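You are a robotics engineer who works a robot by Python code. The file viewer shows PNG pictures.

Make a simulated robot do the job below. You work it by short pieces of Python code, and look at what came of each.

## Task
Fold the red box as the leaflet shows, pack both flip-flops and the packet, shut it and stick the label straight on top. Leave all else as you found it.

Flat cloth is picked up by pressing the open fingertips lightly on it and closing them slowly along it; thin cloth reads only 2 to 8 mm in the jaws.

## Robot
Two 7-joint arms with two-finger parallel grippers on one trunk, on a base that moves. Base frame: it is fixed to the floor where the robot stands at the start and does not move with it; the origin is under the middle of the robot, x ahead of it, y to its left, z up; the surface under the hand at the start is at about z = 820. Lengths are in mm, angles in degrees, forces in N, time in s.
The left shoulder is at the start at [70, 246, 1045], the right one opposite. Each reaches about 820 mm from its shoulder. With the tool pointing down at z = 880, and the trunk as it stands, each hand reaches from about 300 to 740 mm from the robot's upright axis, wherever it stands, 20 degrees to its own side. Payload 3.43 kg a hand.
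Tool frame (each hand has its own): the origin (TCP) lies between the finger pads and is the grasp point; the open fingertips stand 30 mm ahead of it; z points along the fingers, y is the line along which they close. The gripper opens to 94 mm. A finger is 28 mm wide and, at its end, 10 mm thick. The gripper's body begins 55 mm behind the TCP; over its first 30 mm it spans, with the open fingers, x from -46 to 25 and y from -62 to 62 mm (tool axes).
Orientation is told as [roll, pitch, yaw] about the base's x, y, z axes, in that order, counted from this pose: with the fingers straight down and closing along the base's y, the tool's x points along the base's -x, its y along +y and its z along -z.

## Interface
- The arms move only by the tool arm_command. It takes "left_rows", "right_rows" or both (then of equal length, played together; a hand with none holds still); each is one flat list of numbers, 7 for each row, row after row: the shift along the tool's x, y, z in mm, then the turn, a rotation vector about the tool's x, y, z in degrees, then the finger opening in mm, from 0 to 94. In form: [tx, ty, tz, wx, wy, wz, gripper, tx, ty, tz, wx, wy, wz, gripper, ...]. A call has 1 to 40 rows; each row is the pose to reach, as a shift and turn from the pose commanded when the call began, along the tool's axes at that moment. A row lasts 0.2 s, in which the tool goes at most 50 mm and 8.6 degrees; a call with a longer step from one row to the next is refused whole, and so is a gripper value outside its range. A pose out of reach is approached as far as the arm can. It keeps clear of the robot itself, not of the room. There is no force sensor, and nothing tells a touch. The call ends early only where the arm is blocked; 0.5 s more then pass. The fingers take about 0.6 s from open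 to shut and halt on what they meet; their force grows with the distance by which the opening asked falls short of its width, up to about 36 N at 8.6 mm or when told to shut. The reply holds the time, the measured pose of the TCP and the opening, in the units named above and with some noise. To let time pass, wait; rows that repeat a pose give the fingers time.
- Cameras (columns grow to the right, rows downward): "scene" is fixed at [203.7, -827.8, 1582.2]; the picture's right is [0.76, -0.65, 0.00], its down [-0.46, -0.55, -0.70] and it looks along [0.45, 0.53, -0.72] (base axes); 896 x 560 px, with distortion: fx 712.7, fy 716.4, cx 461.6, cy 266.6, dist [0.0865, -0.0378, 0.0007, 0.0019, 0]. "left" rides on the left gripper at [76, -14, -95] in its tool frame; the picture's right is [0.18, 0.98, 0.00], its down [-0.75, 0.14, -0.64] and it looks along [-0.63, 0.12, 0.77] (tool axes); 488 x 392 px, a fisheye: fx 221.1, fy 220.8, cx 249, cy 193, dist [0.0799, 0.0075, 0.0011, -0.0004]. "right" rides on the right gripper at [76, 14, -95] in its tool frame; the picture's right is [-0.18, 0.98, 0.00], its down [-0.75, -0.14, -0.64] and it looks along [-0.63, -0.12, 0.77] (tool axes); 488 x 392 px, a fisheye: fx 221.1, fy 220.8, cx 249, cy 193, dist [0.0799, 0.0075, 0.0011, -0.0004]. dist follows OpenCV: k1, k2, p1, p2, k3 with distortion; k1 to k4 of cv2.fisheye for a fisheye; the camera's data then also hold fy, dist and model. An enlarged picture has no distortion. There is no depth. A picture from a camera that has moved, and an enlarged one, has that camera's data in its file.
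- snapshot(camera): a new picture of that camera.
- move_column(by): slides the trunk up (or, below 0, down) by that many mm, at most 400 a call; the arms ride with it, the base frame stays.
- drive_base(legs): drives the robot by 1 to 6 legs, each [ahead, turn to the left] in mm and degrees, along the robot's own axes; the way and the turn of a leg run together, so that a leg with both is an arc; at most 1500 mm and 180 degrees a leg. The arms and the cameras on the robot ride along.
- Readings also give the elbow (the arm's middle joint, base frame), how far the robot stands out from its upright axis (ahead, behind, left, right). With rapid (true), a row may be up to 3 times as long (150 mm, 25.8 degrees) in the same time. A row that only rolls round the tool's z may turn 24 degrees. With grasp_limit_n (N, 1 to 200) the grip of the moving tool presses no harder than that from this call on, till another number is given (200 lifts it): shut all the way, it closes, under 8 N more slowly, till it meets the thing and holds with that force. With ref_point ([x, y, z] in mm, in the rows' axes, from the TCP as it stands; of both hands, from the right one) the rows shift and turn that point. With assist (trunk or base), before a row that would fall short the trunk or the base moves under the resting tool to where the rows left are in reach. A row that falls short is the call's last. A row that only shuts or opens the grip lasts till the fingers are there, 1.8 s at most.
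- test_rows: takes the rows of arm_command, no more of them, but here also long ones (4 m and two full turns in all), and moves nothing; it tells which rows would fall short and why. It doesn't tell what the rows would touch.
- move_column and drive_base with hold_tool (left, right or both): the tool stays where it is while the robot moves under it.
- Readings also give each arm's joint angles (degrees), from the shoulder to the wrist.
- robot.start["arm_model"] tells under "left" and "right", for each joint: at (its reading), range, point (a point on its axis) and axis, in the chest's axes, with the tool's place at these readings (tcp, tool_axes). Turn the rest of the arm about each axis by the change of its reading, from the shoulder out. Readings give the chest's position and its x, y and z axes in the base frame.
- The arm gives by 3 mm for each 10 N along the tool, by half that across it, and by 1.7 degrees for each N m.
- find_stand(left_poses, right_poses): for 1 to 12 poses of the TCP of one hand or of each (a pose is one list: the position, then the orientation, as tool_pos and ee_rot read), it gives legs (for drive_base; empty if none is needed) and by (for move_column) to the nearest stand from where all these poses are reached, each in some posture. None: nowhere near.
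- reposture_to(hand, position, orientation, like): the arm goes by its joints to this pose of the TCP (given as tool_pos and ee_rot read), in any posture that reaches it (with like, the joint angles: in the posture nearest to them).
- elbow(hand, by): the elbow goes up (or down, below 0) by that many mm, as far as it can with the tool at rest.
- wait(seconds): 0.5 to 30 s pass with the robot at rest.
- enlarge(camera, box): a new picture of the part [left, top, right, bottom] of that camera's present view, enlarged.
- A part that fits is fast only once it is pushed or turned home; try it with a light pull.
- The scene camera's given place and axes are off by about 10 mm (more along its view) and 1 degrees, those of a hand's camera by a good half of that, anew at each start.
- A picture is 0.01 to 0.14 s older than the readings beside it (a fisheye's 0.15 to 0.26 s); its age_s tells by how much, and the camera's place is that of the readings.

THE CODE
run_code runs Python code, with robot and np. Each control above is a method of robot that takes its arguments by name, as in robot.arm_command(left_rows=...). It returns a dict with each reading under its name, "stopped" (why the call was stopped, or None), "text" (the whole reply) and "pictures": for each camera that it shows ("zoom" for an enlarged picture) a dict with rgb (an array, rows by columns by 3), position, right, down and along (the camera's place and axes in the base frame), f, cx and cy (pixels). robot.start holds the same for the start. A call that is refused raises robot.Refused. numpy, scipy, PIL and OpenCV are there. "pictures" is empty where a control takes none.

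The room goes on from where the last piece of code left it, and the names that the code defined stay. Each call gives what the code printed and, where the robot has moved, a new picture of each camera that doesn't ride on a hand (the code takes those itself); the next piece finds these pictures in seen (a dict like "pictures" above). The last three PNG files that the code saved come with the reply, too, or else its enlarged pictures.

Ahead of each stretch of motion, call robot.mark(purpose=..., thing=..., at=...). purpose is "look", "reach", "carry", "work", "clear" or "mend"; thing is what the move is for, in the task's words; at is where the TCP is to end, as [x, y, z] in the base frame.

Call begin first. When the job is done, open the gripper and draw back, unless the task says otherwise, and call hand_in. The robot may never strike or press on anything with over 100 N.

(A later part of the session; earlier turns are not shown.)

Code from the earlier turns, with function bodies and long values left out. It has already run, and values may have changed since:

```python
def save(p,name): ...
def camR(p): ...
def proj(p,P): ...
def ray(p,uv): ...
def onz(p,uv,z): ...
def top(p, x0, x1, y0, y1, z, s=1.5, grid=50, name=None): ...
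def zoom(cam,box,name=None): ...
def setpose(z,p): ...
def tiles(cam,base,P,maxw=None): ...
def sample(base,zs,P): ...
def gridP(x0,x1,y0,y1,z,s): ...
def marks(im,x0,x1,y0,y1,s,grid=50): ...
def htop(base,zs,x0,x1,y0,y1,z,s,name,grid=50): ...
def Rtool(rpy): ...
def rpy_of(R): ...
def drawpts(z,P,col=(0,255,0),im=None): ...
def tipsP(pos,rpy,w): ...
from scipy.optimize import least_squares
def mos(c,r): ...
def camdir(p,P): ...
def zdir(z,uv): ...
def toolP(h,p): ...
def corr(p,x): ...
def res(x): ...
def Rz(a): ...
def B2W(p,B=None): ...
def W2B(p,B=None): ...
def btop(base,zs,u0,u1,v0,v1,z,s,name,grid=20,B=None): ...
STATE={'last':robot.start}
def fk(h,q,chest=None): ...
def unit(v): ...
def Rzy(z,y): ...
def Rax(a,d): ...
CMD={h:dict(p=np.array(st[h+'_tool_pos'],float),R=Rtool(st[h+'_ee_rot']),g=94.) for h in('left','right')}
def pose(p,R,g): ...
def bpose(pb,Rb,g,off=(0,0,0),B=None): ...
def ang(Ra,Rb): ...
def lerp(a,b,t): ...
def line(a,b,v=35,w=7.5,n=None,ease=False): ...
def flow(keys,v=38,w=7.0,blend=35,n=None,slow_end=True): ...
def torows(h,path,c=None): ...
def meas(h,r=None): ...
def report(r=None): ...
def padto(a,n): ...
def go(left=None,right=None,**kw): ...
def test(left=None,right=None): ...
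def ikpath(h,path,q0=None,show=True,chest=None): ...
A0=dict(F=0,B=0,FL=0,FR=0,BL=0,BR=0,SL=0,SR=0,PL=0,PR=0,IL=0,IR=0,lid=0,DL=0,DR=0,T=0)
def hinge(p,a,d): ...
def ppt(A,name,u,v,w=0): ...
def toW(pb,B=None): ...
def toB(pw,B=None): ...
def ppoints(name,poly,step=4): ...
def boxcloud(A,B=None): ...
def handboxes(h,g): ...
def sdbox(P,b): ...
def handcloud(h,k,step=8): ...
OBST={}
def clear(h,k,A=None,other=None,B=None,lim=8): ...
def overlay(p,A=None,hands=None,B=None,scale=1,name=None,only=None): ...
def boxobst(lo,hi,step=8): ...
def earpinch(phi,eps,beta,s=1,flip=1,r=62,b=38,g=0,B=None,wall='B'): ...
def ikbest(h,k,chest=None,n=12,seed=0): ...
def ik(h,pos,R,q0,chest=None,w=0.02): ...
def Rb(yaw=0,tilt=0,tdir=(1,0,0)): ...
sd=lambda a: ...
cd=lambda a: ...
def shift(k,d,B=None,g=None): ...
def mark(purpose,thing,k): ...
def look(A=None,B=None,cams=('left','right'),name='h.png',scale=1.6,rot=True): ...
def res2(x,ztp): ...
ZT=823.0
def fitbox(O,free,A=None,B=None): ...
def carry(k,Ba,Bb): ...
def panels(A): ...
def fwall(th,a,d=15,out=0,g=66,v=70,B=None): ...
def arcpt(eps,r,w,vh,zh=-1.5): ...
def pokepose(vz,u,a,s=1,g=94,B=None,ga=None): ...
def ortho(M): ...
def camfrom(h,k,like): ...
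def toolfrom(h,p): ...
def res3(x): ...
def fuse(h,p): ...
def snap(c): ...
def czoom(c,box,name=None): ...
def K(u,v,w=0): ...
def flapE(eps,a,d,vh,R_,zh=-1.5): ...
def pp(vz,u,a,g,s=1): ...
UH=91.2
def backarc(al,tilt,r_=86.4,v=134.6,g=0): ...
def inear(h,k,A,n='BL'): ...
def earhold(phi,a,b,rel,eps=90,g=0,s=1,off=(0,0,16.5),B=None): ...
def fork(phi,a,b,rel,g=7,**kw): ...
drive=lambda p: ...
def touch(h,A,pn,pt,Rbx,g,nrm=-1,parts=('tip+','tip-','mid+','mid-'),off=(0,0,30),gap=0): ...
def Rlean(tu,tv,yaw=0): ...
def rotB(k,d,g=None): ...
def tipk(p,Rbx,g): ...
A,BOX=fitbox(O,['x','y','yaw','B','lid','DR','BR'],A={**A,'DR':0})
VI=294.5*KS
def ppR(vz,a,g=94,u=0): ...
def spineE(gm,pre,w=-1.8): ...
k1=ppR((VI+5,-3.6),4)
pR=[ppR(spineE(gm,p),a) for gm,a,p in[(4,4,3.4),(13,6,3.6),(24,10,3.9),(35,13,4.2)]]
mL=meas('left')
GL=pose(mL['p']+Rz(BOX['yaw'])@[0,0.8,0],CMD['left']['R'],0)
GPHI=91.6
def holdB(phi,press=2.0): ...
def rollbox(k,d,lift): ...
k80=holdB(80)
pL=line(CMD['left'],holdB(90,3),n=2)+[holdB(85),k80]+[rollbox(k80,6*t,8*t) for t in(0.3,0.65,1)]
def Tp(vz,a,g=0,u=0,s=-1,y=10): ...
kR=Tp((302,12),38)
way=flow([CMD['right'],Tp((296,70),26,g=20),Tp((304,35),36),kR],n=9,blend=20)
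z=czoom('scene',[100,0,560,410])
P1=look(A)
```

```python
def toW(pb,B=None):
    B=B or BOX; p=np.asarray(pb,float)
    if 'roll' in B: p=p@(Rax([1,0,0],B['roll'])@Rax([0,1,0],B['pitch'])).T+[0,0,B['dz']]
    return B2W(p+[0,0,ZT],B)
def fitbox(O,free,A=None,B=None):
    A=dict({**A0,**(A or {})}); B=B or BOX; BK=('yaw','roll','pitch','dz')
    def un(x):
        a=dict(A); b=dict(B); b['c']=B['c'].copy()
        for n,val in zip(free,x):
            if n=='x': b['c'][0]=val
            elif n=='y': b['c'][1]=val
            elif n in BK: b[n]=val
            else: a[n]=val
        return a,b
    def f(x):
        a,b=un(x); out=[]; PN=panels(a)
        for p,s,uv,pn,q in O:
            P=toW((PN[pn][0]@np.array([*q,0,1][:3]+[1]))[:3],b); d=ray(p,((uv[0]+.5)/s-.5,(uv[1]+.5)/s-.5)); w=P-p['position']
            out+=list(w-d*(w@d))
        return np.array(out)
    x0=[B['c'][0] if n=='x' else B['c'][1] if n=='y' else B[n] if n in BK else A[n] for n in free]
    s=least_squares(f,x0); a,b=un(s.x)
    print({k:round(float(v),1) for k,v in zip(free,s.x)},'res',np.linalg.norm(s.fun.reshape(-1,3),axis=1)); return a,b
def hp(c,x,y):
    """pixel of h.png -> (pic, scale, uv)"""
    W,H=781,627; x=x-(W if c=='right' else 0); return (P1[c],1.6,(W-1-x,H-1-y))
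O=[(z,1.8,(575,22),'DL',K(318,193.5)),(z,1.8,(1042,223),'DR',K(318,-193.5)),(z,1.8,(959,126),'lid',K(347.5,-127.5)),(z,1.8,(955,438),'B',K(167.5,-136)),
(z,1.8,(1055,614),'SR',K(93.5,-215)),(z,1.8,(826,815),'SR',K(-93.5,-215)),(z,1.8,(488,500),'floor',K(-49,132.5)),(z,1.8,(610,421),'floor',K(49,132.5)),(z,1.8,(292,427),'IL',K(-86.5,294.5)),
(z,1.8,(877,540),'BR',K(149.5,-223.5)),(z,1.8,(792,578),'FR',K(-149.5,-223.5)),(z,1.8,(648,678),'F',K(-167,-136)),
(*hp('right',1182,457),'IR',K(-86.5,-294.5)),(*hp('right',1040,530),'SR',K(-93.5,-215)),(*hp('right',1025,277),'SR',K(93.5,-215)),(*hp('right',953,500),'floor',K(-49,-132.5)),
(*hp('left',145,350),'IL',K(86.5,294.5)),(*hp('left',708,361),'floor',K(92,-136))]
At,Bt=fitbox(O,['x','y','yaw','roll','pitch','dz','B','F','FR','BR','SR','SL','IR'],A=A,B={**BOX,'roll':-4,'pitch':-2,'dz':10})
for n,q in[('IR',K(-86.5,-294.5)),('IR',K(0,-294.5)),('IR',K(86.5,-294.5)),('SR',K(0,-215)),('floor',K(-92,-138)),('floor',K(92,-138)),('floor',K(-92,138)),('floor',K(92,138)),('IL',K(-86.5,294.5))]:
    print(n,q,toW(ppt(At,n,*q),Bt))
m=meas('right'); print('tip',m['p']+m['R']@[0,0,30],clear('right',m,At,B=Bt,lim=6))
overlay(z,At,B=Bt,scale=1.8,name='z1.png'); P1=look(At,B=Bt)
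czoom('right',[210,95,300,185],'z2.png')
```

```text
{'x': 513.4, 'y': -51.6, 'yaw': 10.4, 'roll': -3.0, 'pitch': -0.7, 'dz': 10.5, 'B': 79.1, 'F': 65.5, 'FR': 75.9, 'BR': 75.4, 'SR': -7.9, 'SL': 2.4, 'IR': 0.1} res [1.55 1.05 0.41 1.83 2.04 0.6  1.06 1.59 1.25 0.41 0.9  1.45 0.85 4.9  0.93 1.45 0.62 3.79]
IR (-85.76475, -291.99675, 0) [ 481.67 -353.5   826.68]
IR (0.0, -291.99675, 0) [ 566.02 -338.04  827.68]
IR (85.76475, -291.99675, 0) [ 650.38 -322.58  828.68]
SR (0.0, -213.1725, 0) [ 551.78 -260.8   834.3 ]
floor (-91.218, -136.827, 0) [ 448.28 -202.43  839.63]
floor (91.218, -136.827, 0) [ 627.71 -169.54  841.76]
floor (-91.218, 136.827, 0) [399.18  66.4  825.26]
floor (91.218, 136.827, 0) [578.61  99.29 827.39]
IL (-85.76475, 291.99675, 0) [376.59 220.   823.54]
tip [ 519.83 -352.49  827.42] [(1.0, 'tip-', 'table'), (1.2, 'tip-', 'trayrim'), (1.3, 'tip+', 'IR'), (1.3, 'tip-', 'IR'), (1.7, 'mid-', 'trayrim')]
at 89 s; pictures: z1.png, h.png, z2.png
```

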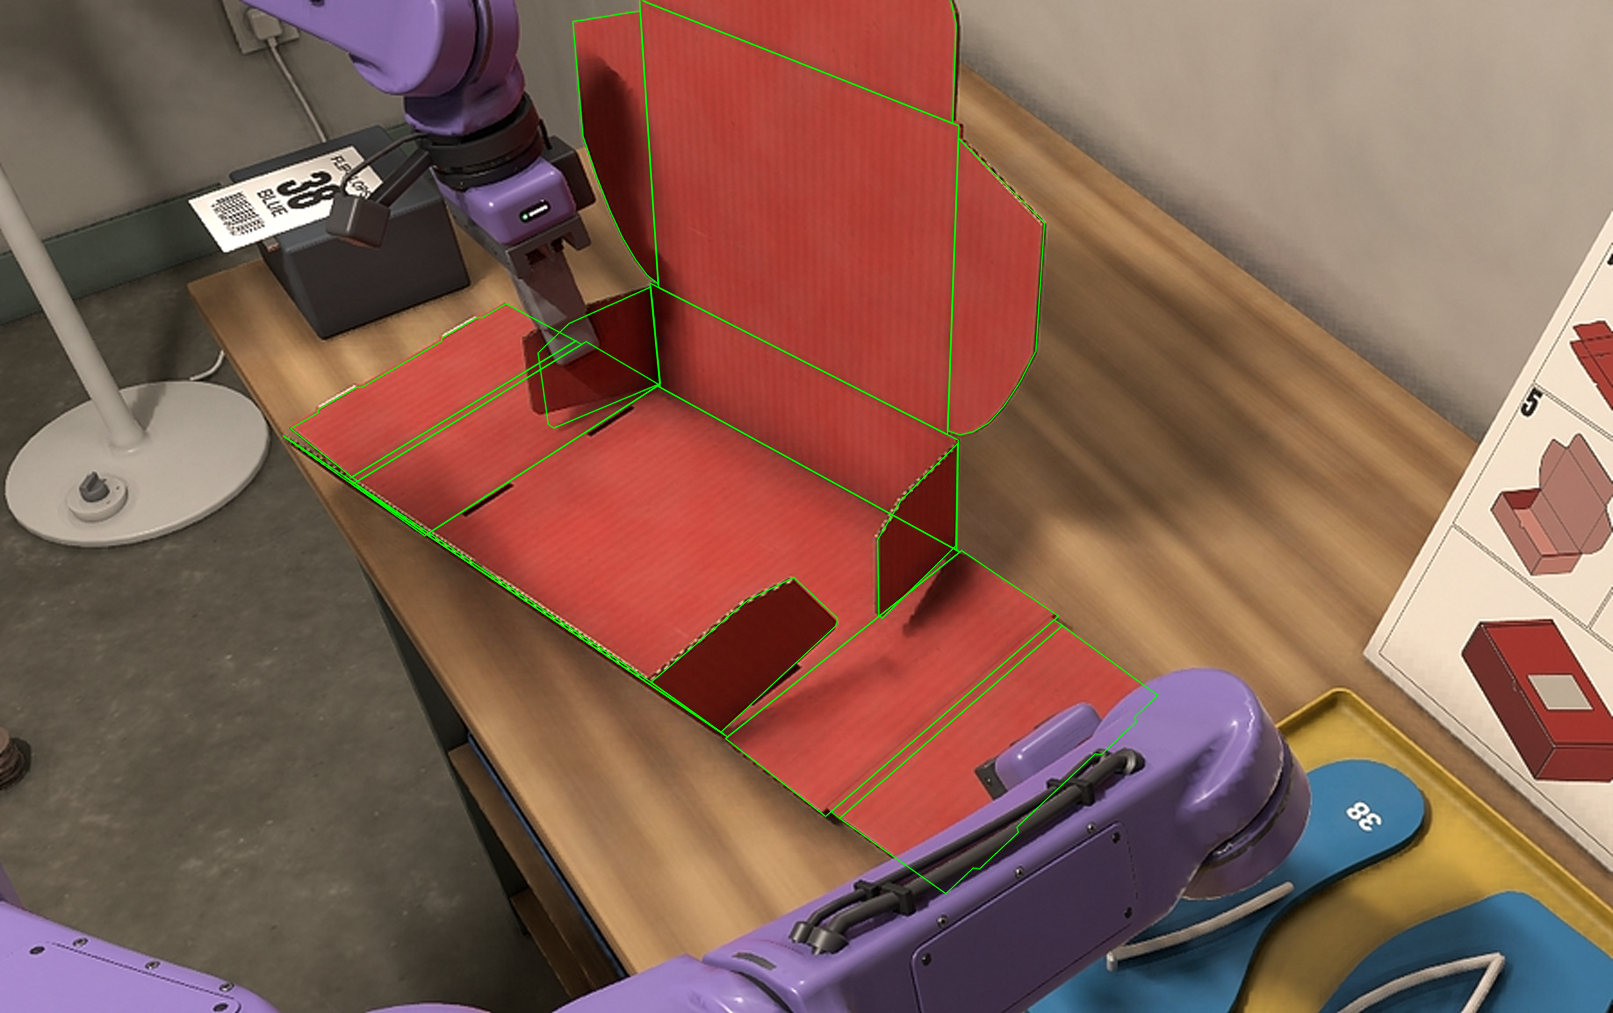

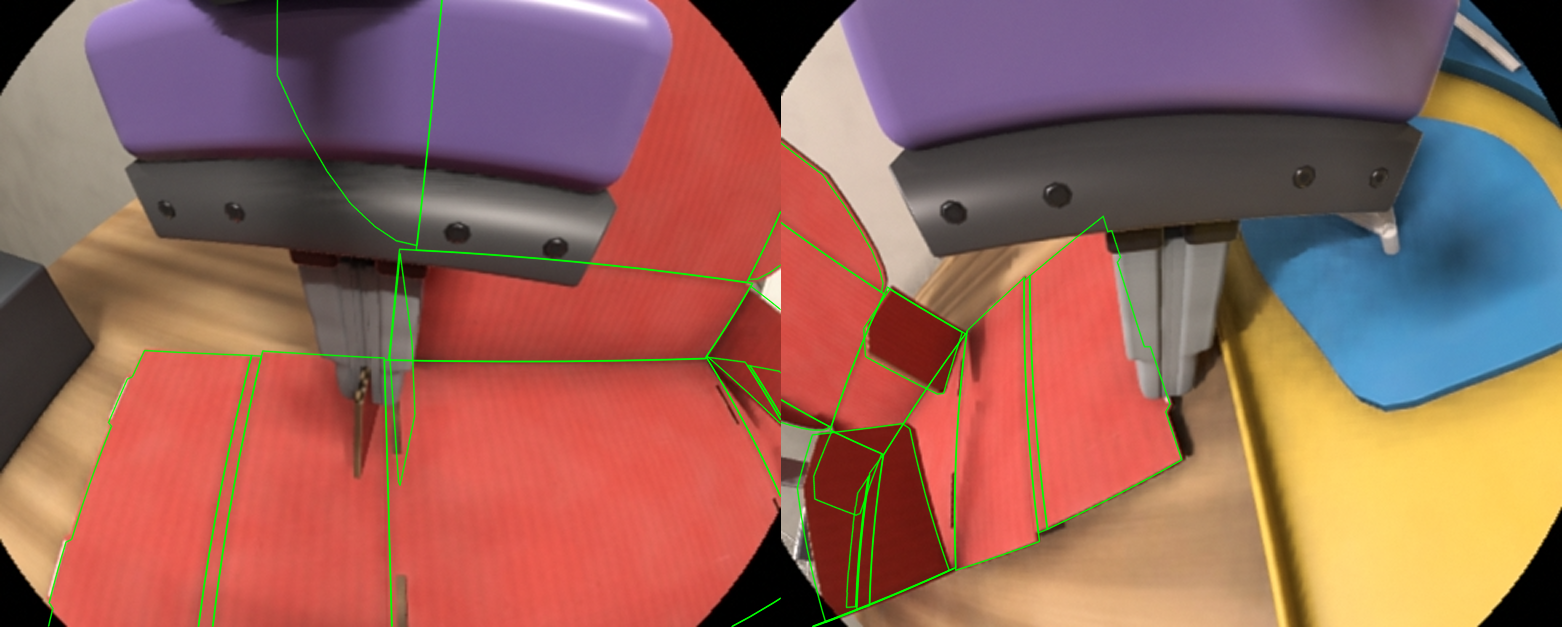

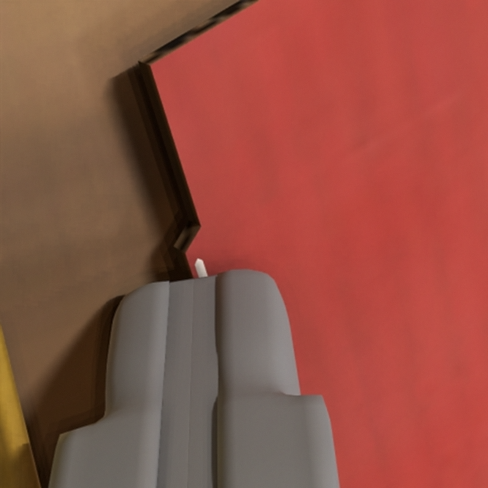

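```python
import inspect
z=czoom('scene',[100,0,560,410]); overlay(z,At,B=Bt,scale=1.8,name='z1.png')
look(At,B=Bt)
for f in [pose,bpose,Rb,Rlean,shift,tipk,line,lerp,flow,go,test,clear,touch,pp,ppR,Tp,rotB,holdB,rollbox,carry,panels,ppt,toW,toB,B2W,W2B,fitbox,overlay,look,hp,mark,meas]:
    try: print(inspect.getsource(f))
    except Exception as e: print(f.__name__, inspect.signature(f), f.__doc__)
print(BOX,Bt,A,At,CMD)
```

```text
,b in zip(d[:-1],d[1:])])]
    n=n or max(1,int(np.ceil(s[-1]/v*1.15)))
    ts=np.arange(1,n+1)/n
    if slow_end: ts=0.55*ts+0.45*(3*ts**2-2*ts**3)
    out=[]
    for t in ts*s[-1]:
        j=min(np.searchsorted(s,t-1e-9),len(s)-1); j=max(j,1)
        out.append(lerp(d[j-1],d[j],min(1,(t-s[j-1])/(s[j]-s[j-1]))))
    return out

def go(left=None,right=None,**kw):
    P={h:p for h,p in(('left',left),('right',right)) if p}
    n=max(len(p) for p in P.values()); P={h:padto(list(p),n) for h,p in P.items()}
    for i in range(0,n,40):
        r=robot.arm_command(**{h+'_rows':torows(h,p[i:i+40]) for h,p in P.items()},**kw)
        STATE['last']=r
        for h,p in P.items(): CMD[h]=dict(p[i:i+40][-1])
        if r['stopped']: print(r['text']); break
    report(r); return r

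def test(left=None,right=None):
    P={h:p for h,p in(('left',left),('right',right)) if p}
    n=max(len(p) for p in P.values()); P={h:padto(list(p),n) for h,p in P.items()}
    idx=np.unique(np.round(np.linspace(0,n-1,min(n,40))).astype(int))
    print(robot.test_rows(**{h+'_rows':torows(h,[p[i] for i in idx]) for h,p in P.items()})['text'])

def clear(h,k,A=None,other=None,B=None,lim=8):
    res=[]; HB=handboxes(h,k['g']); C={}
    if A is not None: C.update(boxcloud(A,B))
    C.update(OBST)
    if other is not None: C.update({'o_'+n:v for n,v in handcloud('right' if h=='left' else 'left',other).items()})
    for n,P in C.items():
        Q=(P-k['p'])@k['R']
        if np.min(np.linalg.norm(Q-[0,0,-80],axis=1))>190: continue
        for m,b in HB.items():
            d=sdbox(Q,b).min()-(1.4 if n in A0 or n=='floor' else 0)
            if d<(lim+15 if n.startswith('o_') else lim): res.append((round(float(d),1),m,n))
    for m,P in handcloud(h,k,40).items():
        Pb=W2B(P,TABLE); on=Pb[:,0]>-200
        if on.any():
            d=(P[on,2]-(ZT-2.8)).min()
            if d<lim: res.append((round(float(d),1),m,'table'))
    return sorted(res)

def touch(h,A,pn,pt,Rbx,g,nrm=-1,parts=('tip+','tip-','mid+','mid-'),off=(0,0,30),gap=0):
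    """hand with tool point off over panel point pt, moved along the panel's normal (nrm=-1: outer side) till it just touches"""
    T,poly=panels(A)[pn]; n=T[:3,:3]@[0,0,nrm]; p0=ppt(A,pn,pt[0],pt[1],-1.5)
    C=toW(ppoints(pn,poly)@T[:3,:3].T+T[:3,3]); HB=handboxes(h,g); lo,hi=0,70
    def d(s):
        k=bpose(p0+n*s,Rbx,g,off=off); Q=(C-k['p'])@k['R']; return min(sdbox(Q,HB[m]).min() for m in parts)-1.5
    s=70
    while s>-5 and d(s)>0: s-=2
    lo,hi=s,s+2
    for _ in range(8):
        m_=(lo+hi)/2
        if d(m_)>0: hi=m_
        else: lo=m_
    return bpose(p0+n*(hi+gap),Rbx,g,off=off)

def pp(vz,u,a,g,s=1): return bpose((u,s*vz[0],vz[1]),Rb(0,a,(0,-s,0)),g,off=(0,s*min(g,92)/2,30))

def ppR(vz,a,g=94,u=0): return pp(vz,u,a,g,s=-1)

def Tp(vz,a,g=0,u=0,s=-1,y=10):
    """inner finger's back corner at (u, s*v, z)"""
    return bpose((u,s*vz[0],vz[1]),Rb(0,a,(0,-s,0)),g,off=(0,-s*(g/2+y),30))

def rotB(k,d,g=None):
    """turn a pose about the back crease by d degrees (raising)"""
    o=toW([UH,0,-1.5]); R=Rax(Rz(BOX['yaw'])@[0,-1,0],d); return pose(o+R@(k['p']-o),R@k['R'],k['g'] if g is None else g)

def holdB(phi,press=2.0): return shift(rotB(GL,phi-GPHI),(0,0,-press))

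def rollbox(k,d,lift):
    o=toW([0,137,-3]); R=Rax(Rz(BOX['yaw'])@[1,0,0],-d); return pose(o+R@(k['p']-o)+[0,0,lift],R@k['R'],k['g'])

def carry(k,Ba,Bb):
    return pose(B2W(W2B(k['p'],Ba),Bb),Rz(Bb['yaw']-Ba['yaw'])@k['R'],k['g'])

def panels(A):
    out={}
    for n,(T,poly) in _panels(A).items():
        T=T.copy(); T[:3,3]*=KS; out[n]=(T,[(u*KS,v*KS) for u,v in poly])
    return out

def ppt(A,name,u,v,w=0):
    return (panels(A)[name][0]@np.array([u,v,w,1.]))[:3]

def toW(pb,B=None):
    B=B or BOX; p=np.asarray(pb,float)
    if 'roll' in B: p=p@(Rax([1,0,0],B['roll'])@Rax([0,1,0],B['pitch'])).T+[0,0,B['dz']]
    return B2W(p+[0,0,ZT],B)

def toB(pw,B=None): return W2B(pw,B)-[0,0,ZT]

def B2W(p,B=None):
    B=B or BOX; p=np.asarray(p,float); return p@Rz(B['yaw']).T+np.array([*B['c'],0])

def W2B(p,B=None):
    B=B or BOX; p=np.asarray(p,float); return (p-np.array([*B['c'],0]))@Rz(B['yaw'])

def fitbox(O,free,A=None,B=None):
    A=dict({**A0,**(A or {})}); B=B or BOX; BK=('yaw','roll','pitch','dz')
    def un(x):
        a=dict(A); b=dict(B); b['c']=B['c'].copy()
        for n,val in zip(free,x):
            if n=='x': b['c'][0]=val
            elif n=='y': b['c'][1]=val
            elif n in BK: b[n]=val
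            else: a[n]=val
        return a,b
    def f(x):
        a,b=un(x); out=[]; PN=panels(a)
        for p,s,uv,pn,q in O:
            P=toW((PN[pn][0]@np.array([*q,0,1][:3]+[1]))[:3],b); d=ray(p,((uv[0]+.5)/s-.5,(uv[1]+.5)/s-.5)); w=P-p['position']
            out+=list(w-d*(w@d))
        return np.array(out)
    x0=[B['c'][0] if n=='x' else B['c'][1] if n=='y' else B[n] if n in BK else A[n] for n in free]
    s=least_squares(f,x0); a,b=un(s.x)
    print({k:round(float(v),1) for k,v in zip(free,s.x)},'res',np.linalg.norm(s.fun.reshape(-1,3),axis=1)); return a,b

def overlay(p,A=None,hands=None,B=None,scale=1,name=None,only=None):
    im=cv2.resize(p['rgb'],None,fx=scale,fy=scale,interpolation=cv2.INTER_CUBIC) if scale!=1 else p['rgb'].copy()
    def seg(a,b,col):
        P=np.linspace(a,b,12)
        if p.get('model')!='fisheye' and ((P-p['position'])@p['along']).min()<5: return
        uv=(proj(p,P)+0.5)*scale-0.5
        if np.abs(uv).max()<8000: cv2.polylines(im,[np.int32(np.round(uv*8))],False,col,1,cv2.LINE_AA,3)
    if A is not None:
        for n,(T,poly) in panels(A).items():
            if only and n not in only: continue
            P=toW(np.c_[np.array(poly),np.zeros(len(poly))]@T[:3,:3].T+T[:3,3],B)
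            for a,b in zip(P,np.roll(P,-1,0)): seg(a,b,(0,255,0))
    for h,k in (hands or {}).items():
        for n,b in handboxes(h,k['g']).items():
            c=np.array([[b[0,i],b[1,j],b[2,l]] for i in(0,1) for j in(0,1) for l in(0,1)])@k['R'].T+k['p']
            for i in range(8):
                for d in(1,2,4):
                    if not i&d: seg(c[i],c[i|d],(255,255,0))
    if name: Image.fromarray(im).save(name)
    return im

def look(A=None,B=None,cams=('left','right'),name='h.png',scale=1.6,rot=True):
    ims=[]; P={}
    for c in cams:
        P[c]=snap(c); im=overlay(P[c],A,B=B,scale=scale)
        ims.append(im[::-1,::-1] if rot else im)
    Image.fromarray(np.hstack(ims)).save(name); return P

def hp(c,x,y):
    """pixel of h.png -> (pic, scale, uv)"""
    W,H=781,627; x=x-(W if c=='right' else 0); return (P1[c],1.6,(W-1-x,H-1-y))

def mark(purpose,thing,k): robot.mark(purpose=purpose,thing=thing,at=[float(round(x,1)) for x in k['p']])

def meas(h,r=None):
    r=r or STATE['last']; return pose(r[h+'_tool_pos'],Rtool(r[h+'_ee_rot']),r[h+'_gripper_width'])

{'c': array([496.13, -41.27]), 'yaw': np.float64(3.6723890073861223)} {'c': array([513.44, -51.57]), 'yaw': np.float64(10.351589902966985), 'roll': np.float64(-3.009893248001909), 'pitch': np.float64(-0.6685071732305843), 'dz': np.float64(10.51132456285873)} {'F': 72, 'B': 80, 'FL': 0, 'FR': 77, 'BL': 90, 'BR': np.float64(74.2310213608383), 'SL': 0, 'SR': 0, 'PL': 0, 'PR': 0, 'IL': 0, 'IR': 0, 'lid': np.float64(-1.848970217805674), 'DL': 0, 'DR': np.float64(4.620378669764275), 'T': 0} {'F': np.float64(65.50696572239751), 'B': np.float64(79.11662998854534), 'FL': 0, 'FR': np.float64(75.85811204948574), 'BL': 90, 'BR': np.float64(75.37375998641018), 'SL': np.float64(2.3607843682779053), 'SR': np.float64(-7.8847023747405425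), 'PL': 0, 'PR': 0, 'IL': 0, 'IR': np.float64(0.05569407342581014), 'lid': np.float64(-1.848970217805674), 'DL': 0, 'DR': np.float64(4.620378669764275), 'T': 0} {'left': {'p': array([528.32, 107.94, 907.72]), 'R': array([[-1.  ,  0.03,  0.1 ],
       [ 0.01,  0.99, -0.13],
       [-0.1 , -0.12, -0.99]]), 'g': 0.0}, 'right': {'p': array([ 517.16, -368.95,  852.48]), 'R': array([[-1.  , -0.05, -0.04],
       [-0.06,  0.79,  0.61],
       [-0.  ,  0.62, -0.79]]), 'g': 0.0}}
at 89 s; pictures: z1.png, h.png
```

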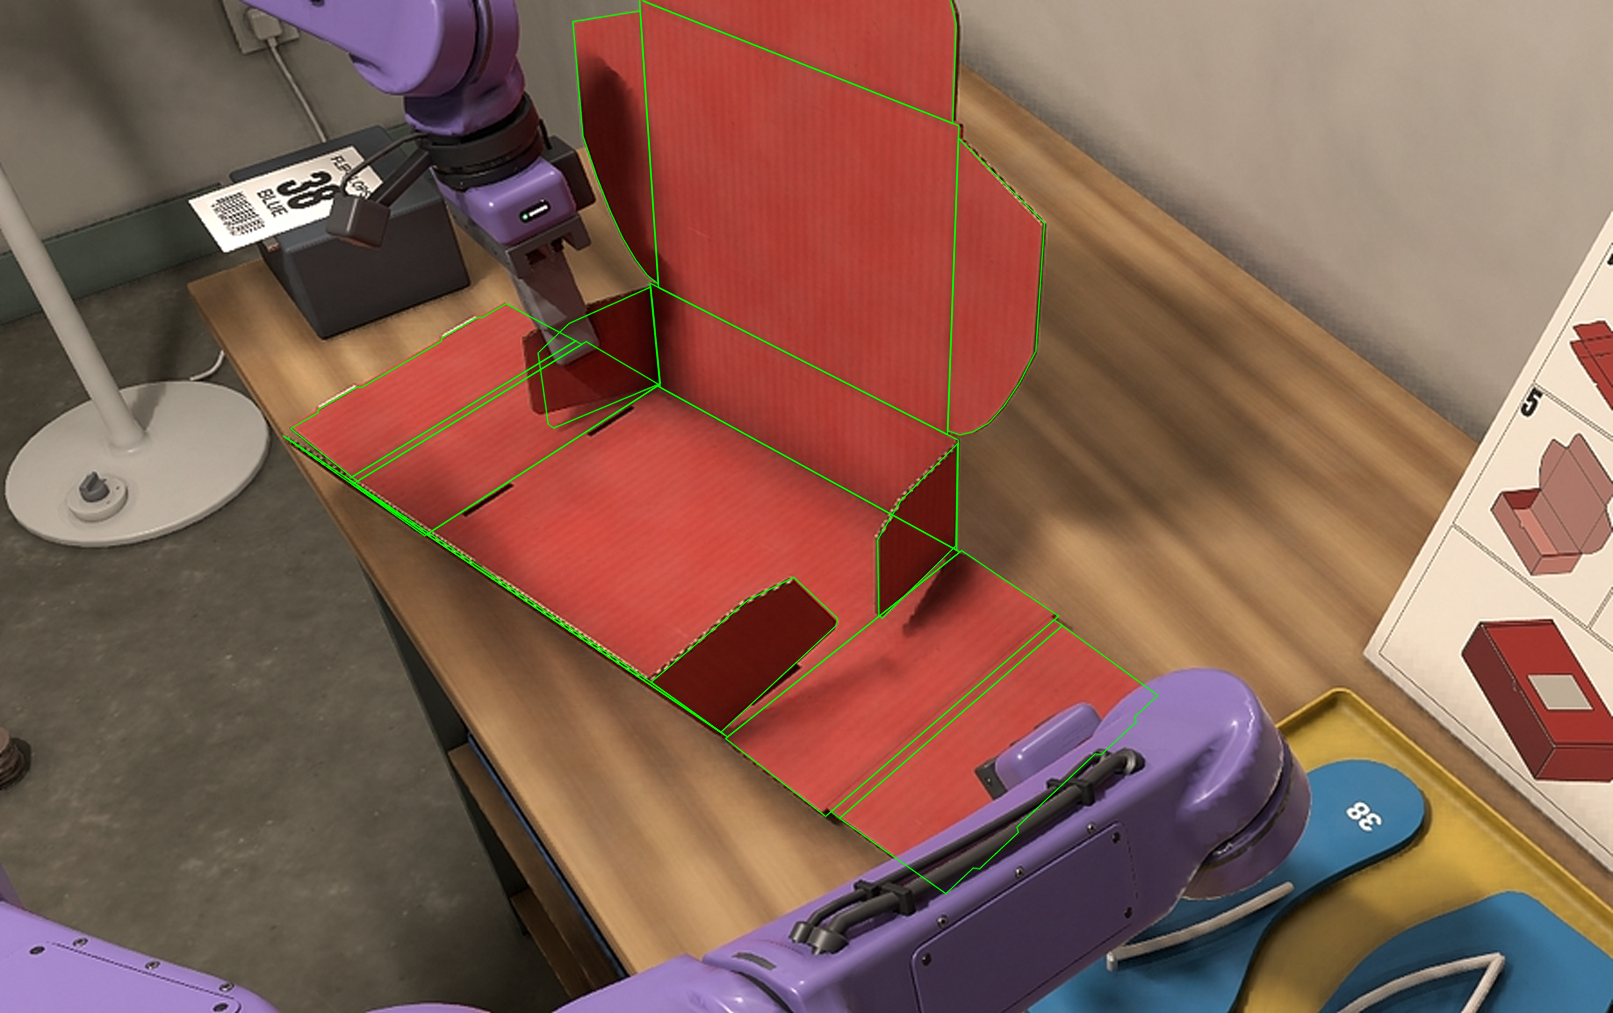

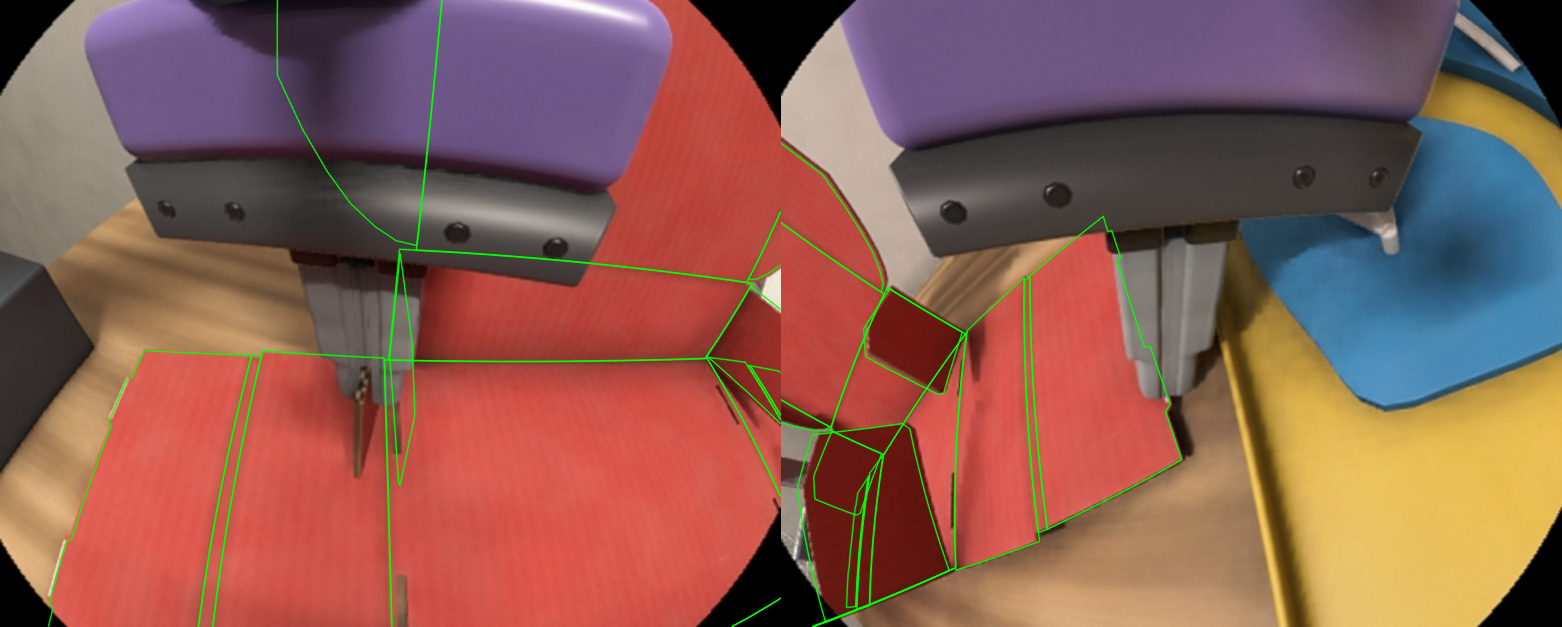

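```python
print({k:(v.min(0),v.max(0)) for k,v in OBST.items()})
print(GL,GPHI,UH)
print(STATE['last']['text'])
```

```text
{'disp': (array([425., 295., 817.]), array([555., 420., 895.])), 'label': (array([398., 318., 888.]), array([430., 396., 892.])), 'trayrim': (array([ 345., -390.,  817.]), array([ 735., -376.,  838.]))}
{'p': array([513.65,  98.6 , 890.7 ]), 'R': array([[-0.96,  0.03,  0.29],
       [ 0.03,  1.  , -0.01],
       [-0.29, -0.  , -0.96]]), 'g': 0.0} 91.6 91.2
time_s: 89.1
left_tool_pos: [528.8, 106.6, 907.3]
left_ee_rot: [-6.1, -5.3, -1.3]
left_gripper_width: 2.1
left_joint angles: [130.4, 26.0, 47.2, 96.8, -34.7, -70.2, 67.5]
left_elbow: [287.4, 351.6, 1205.8]
right_tool_pos: [521.1, -371.0, 851.0]
right_ee_rot: [38.2, 0.1, 3.8]
right_gripper_width: 0.1
right_joint angles: [113.3, 66.5, 51.0, 79.2, -11.3, -90.3, 20.4]
right_elbow: [204.1, -505.6, 1082.8]
left joints allow a turn about the tool's z of: [290.0, -160.0]
right joints allow a turn about the tool's z of: [190.0, -200.0]
trunk travel left (down, up): [-625.0, 215.0]
robot x, y, heading: [3.1, -1.1, 0.1]
stands out: [583.0, 272.0, 431.0, 572.0]
chest position: [1.0, -0.3, 1046.0]
chest axes: [[1.0, 0.0001, -0.0002], [-0.0001, 1.0, 0.0001], [0.0002, -0.0001, 1.0]]
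at 89 s; pictures: none, as the robot has not moved
```

```python
BOLD=dict(BOX)
k0=CMD['right']
k1=pose(k0['p']-k0['R'][:,2]*22+[2,-1,0],k0['R'],0)
R2=Rz(10.3)@Rb(0,38,(0,1,0))
k2=pose(np.array([568,-357,846])-R2[:,2]*30,R2,0)
path=flow([k0,k1,k2],v=18,blend=10)
for k in path: print(k['p'],clear('right',k,None))
mark('mend','right side wall',k2)
go(right=path)
z=czoom('scene',[100,0,560,410]); overlay(z,At,B=Bt,scale=1.8,name='z1.png')
P1=look(At,B=Bt)
```

```text
[ 518.57 -376.04  860.96] [(3.5, 'tip-', 'trayrim')]
[ 527.71 -382.12  869.68] [(3.9, 'tip-', 'trayrim')]
[ 544.77 -379.46  869.73] [(5.6, 'tip-', 'trayrim')]
[ 560.31 -376.95  869.68] [(7.3, 'tip-', 'trayrim')]
[ 571.3  -375.17  869.64] []
t 90.7 stopped: None chest [0.8, -0.3, 1046.1]
  left pos [528.7 106.7 907.4] err(box axes) [ 0.3  -1.27 -0.32] rot err [ 0.64  0.29 -0.33] g 2.1 q [130  26  47  97 -35 -70  67]
  right pos [ 573.8 -375.3  870.4] err(box axes) [ 2.48 -0.29  0.76] rot err [ 0.01 -0.1  -0.1 ] g 0.1 q [ 106   51   53   56    2 -104   16]
at 91 s; pictures: scene, z1.png, h.png
```

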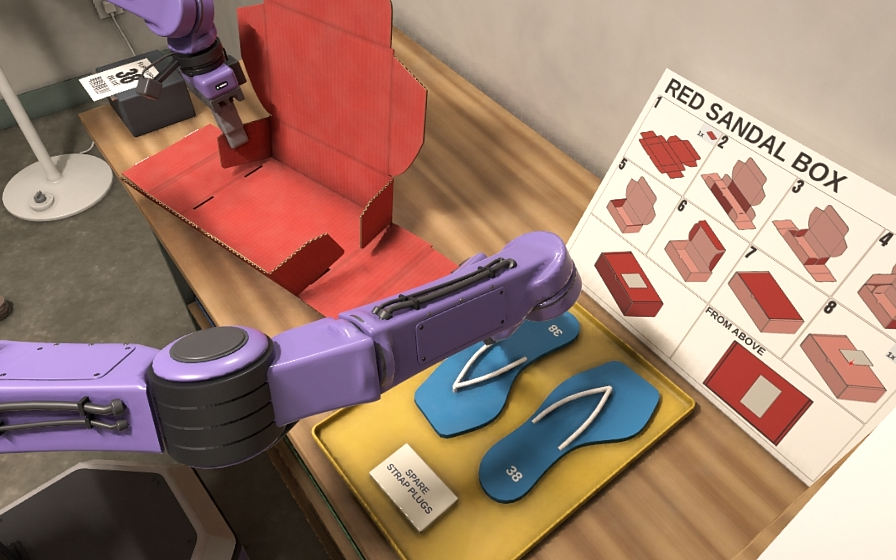

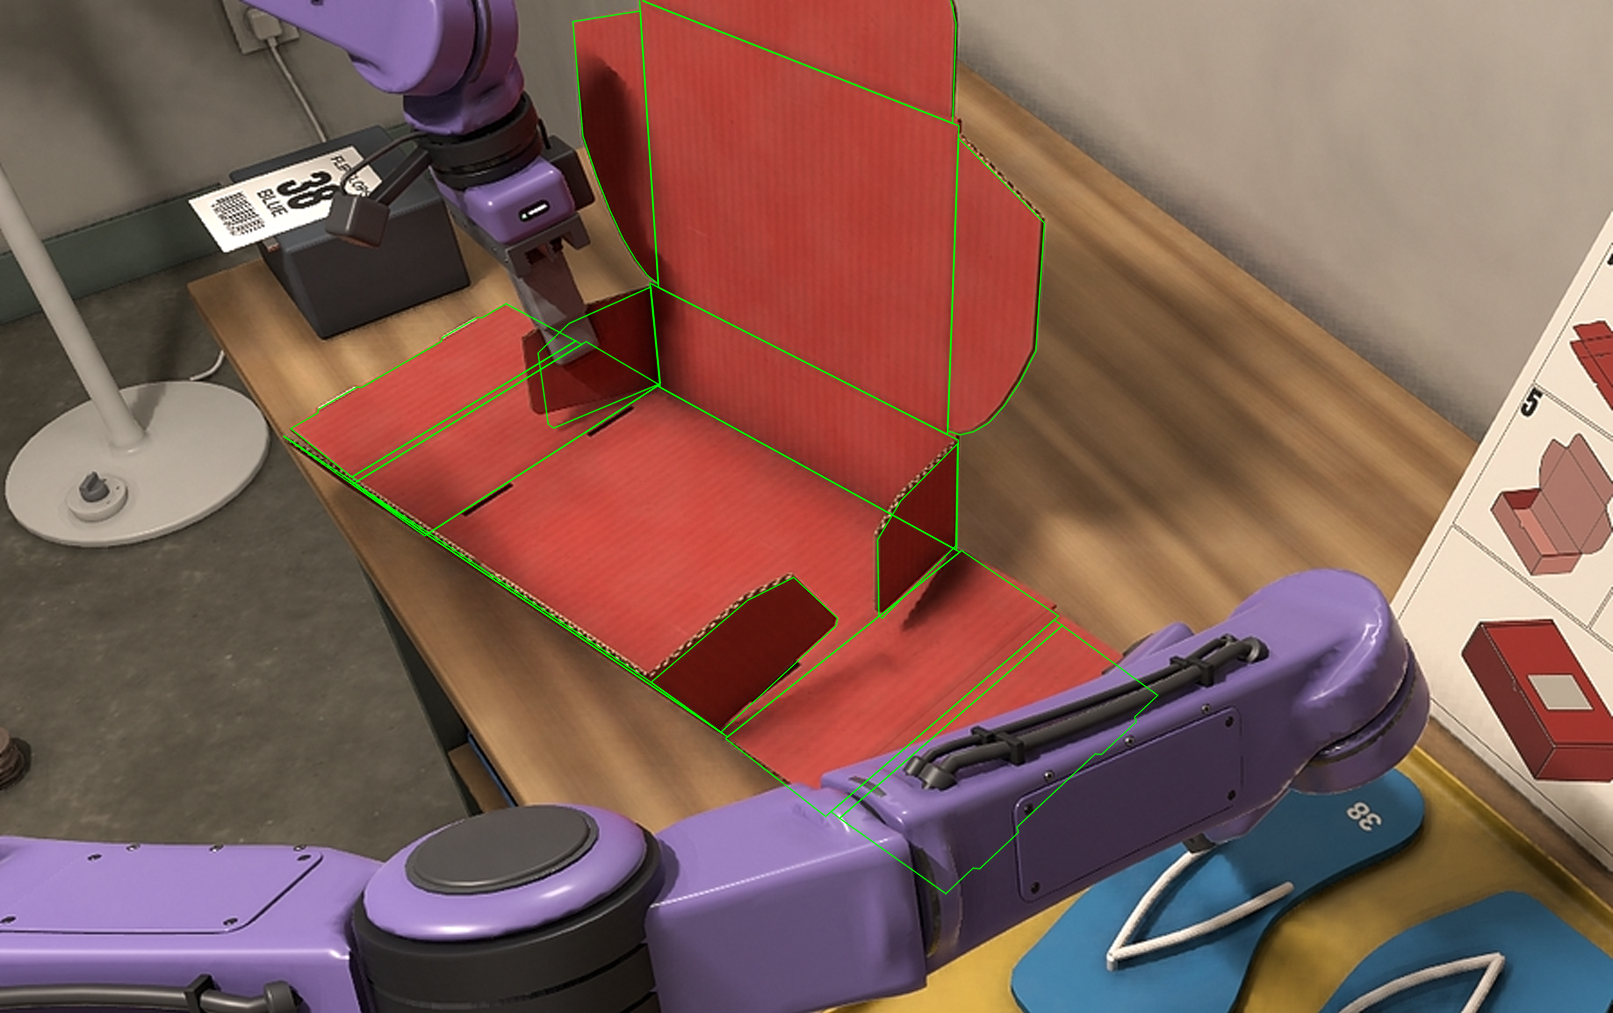

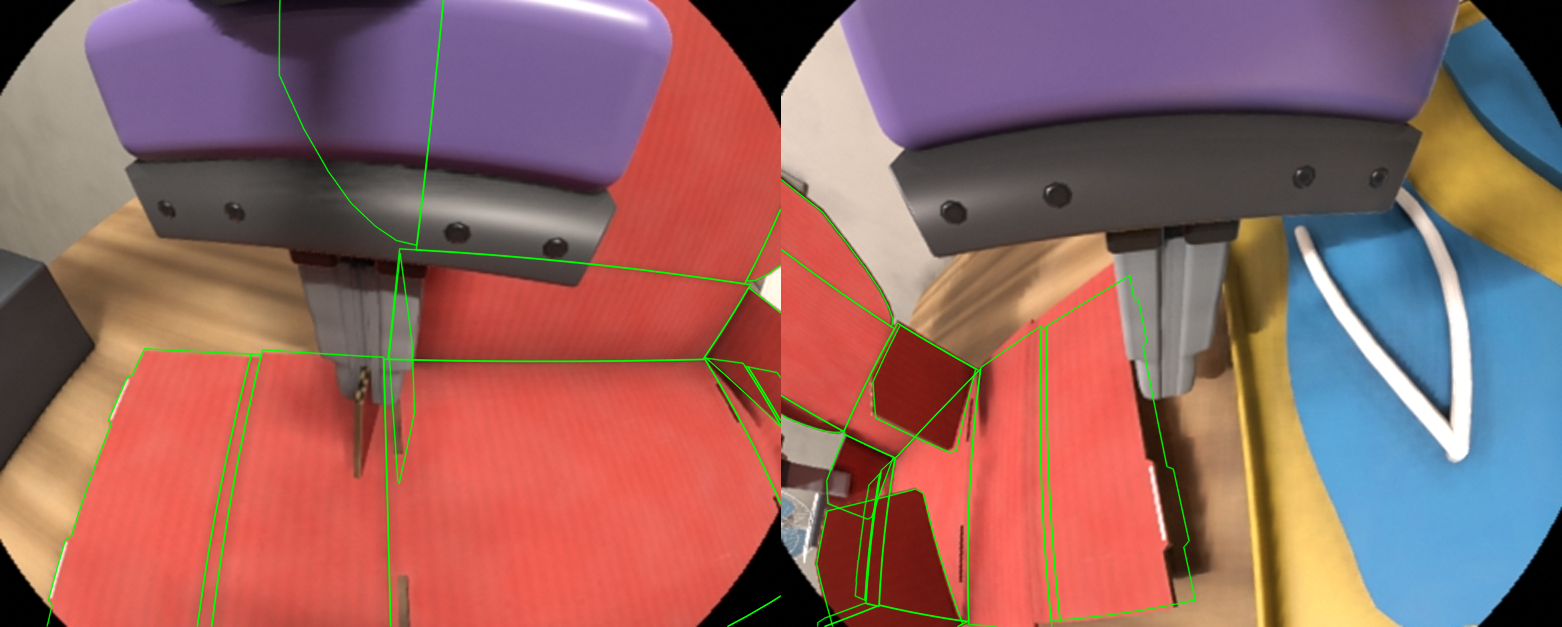

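```python
O=[(*hp('right',1173,604),'IR',K(-86.5,-294.5)),(*hp('right',1167,541),'IR',K(-64,-297.3)),(*hp('right',1155,464),'IR',K(-34,-297.3)),(*hp('right',1033,320),'SR',K(93.5,-215)),
(z,1.8,(1055,606),'SR',K(93.5,-215)),(z,1.8,(793,573),'FR',K(-149.5,-223.5)),(z,1.8,(1045,217),'DR',K(318,-193.5))]
At2,Bt2=fitbox(O,['SR','roll','dz'],A=At,B=Bt)
for u in(-86,0,86): print(toW(ppt(At2,'IR',u,-292,-3),Bt2))
P1=look(At2,B=Bt2)
BOX=dict(c=Bt['c'].copy(),yaw=Bt['yaw'])
for vz in [(290,12),(285,11),(280,11),(276,11)]:
    k=Tp(vz,38); print(vz,k['p'],clear('right',k,At2,B=Bt2))
```

```text
{'SR': -3.9, 'roll': -2.9, 'dz': 13.8} res [1.05 0.72 0.56 0.71 1.76 0.14 0.46]
[ 481.44 -354.05  837.15]
[ 566.02 -338.55  838.15]
[ 650.61 -323.05  839.15]
(290, 12) [ 570.29 -362.77  852.48] [(0.0, 'tip+', 'IR'), (1.7, 'mid-', 'trayrim'), (2.5, 'tip-', 'table'), (7.5, 'tip-', 'trayrim')]
(285, 11) [ 569.39 -357.85  851.48] [(-3.3, 'tip+', 'IR'), (1.5, 'tip-', 'table'), (5.0, 'mid-', 'trayrim'), (6.7, 'tip-', 'IR'), (7.6, 'tip+', 'table')]
(280, 11) [ 568.49 -352.93  851.48] [(-6.2, 'tip+', 'IR'), (1.5, 'tip-', 'table'), (2.8, 'tip-', 'IR'), (7.6, 'tip+', 'table')]
(276, 11) [ 567.77 -349.    851.48] [(-6.2, 'tip+', 'IR'), (-0.4, 'tip-', 'IR'), (1.5, 'tip-', 'table'), (7.6, 'tip+', 'table')]
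at 91 s; pictures: h.png
```

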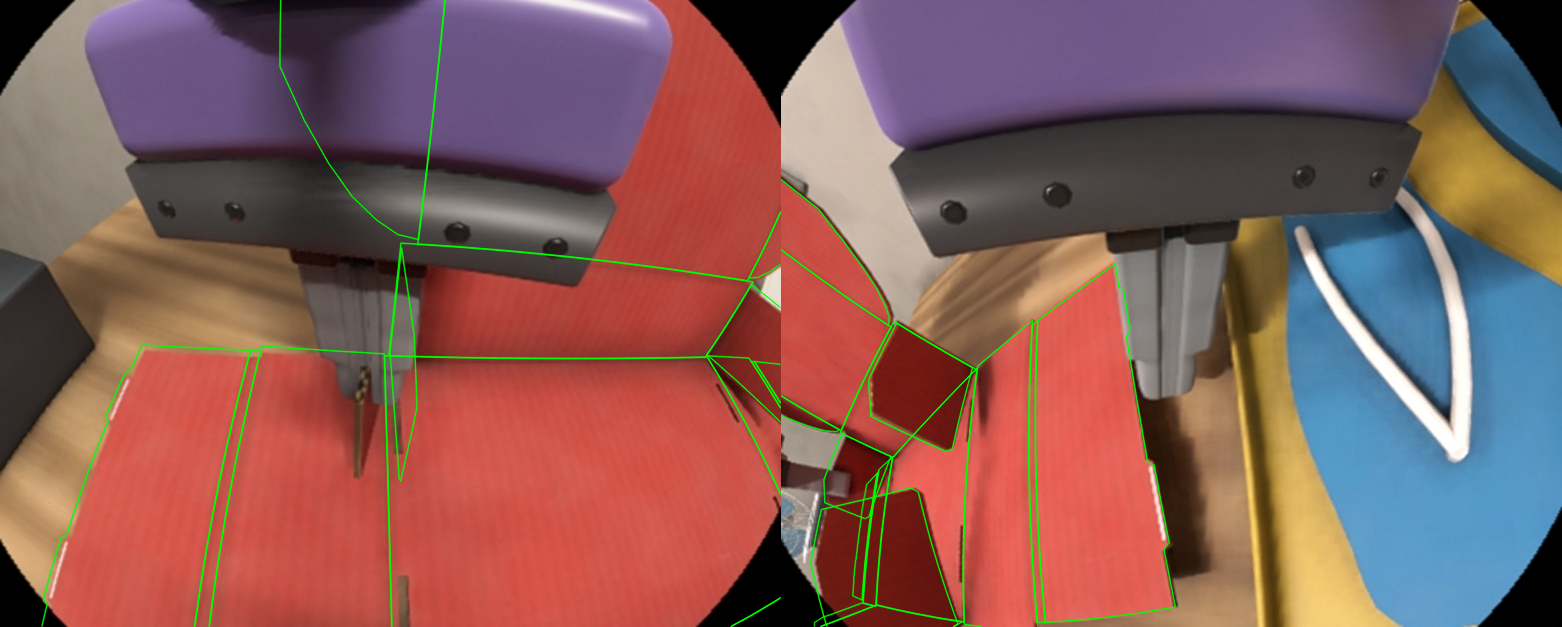

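```python
for xy in [(1227,290),(1240,450),(1255,600)]:
    p,s,uv=hp('right',*xy); uv=((uv[0]+.5)/s-.5,(uv[1]+.5)/s-.5)
    print([onz(p,uv,zz) for zz in (820,830,838)])
k0=CMD['right']
keys=[k0,Tp((298,15),30),Tp((294,9.5),30),Tp((284,10),33)]
path=flow(keys,v=8,w=3,blend=4)
for k in path: print(k['p'],clear('right',k,At2,B=Bt2))
```

```text
[array([ 614.85, -380.19,  820.  ]), array([ 606.69, -384.27,  830.  ]), array([ 600.16, -387.53,  838.  ])]
[array([ 537.23, -374.8 ,  820.  ]), array([ 534.98, -379.29,  830.  ]), array([ 533.18, -382.88,  838.  ])]
[array([ 480.62, -374.44,  820.  ]), array([ 482.69, -378.95,  830.  ]), array([ 484.33, -382.56,  838.  ])]
[ 571.29 -373.68  867.42] [(7.2, 'tip-', 'trayrim')]
[ 571.27 -371.58  864.31] [(6.3, 'tip-', 'trayrim')]
[ 571.25 -369.18  860.74] [(5.5, 'tip+', 'IR'), (5.6, 'tip-', 'trayrim')]
[ 570.74 -365.22  855.29] [(4.1, 'tip-', 'table'), (4.2, 'tip+', 'IR'), (5.2, 'mid-', 'trayrim'), (6.0, 'tip-', 'trayrim')]
[ 569.71 -359.63  853.09] [(-0.2, 'tip+', 'IR'), (2.1, 'tip-', 'table'), (4.1, 'mid-', 'trayrim'), (7.3, 'tip+', 'table')]
[ 568.92 -355.27  852.71] [(-4.3, 'tip+', 'IR'), (1.9, 'tip-', 'table'), (5.7, 'tip-', 'IR'), (7.4, 'tip+', 'table'), (7.7, 'mid-', 'trayrim')]
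at 91 s; pictures: none, as the robot has not moved
```

```python
def rotabout(k,o,ax,d,g=None):
    R=Rax(ax,d); return pose(o+R@(k['p']-o),R@k['R'],k['g'] if g is None else g)
kl=rotabout(CMD['left'],toW([0,292,-3]),Rz(BOX['yaw'])@[1,0,0],-1.2)
keys=[CMD['right'],Tp((298,16),30),Tp((294,10),31),Tp((282,11),36)]
path=flow(keys,v=8,w=3,blend=4)
mark('reach','right side wall',path[-1])
go(left=line(CMD['left'],kl,n=3),right=path)
z=czoom('scene',[100,0,560,410]); overlay(z,At2,B=Bt2,scale=1.8,name='z1.png')
P1=look(At2,B=Bt2)
```

```text
t 93.2 stopped: None chest [0.5, -1.0, 1043.4]
  left pos [527.8 108.5 909.5] err(box axes) [-0.41 -1.23 -1.08] rot err [ 0.54  0.18 -0.15] g 2.1 q [130  28  48  98 -35 -70  67]
  right pos [ 567.6 -354.4  853.7] err(box axes) [-1.14  0.09  1.31] rot err [-0.   -0.1  -0.15] g 0.1 q [108  52  52  63  -3 -96  15]
at 93 s; pictures: scene, z1.png, h.png
```

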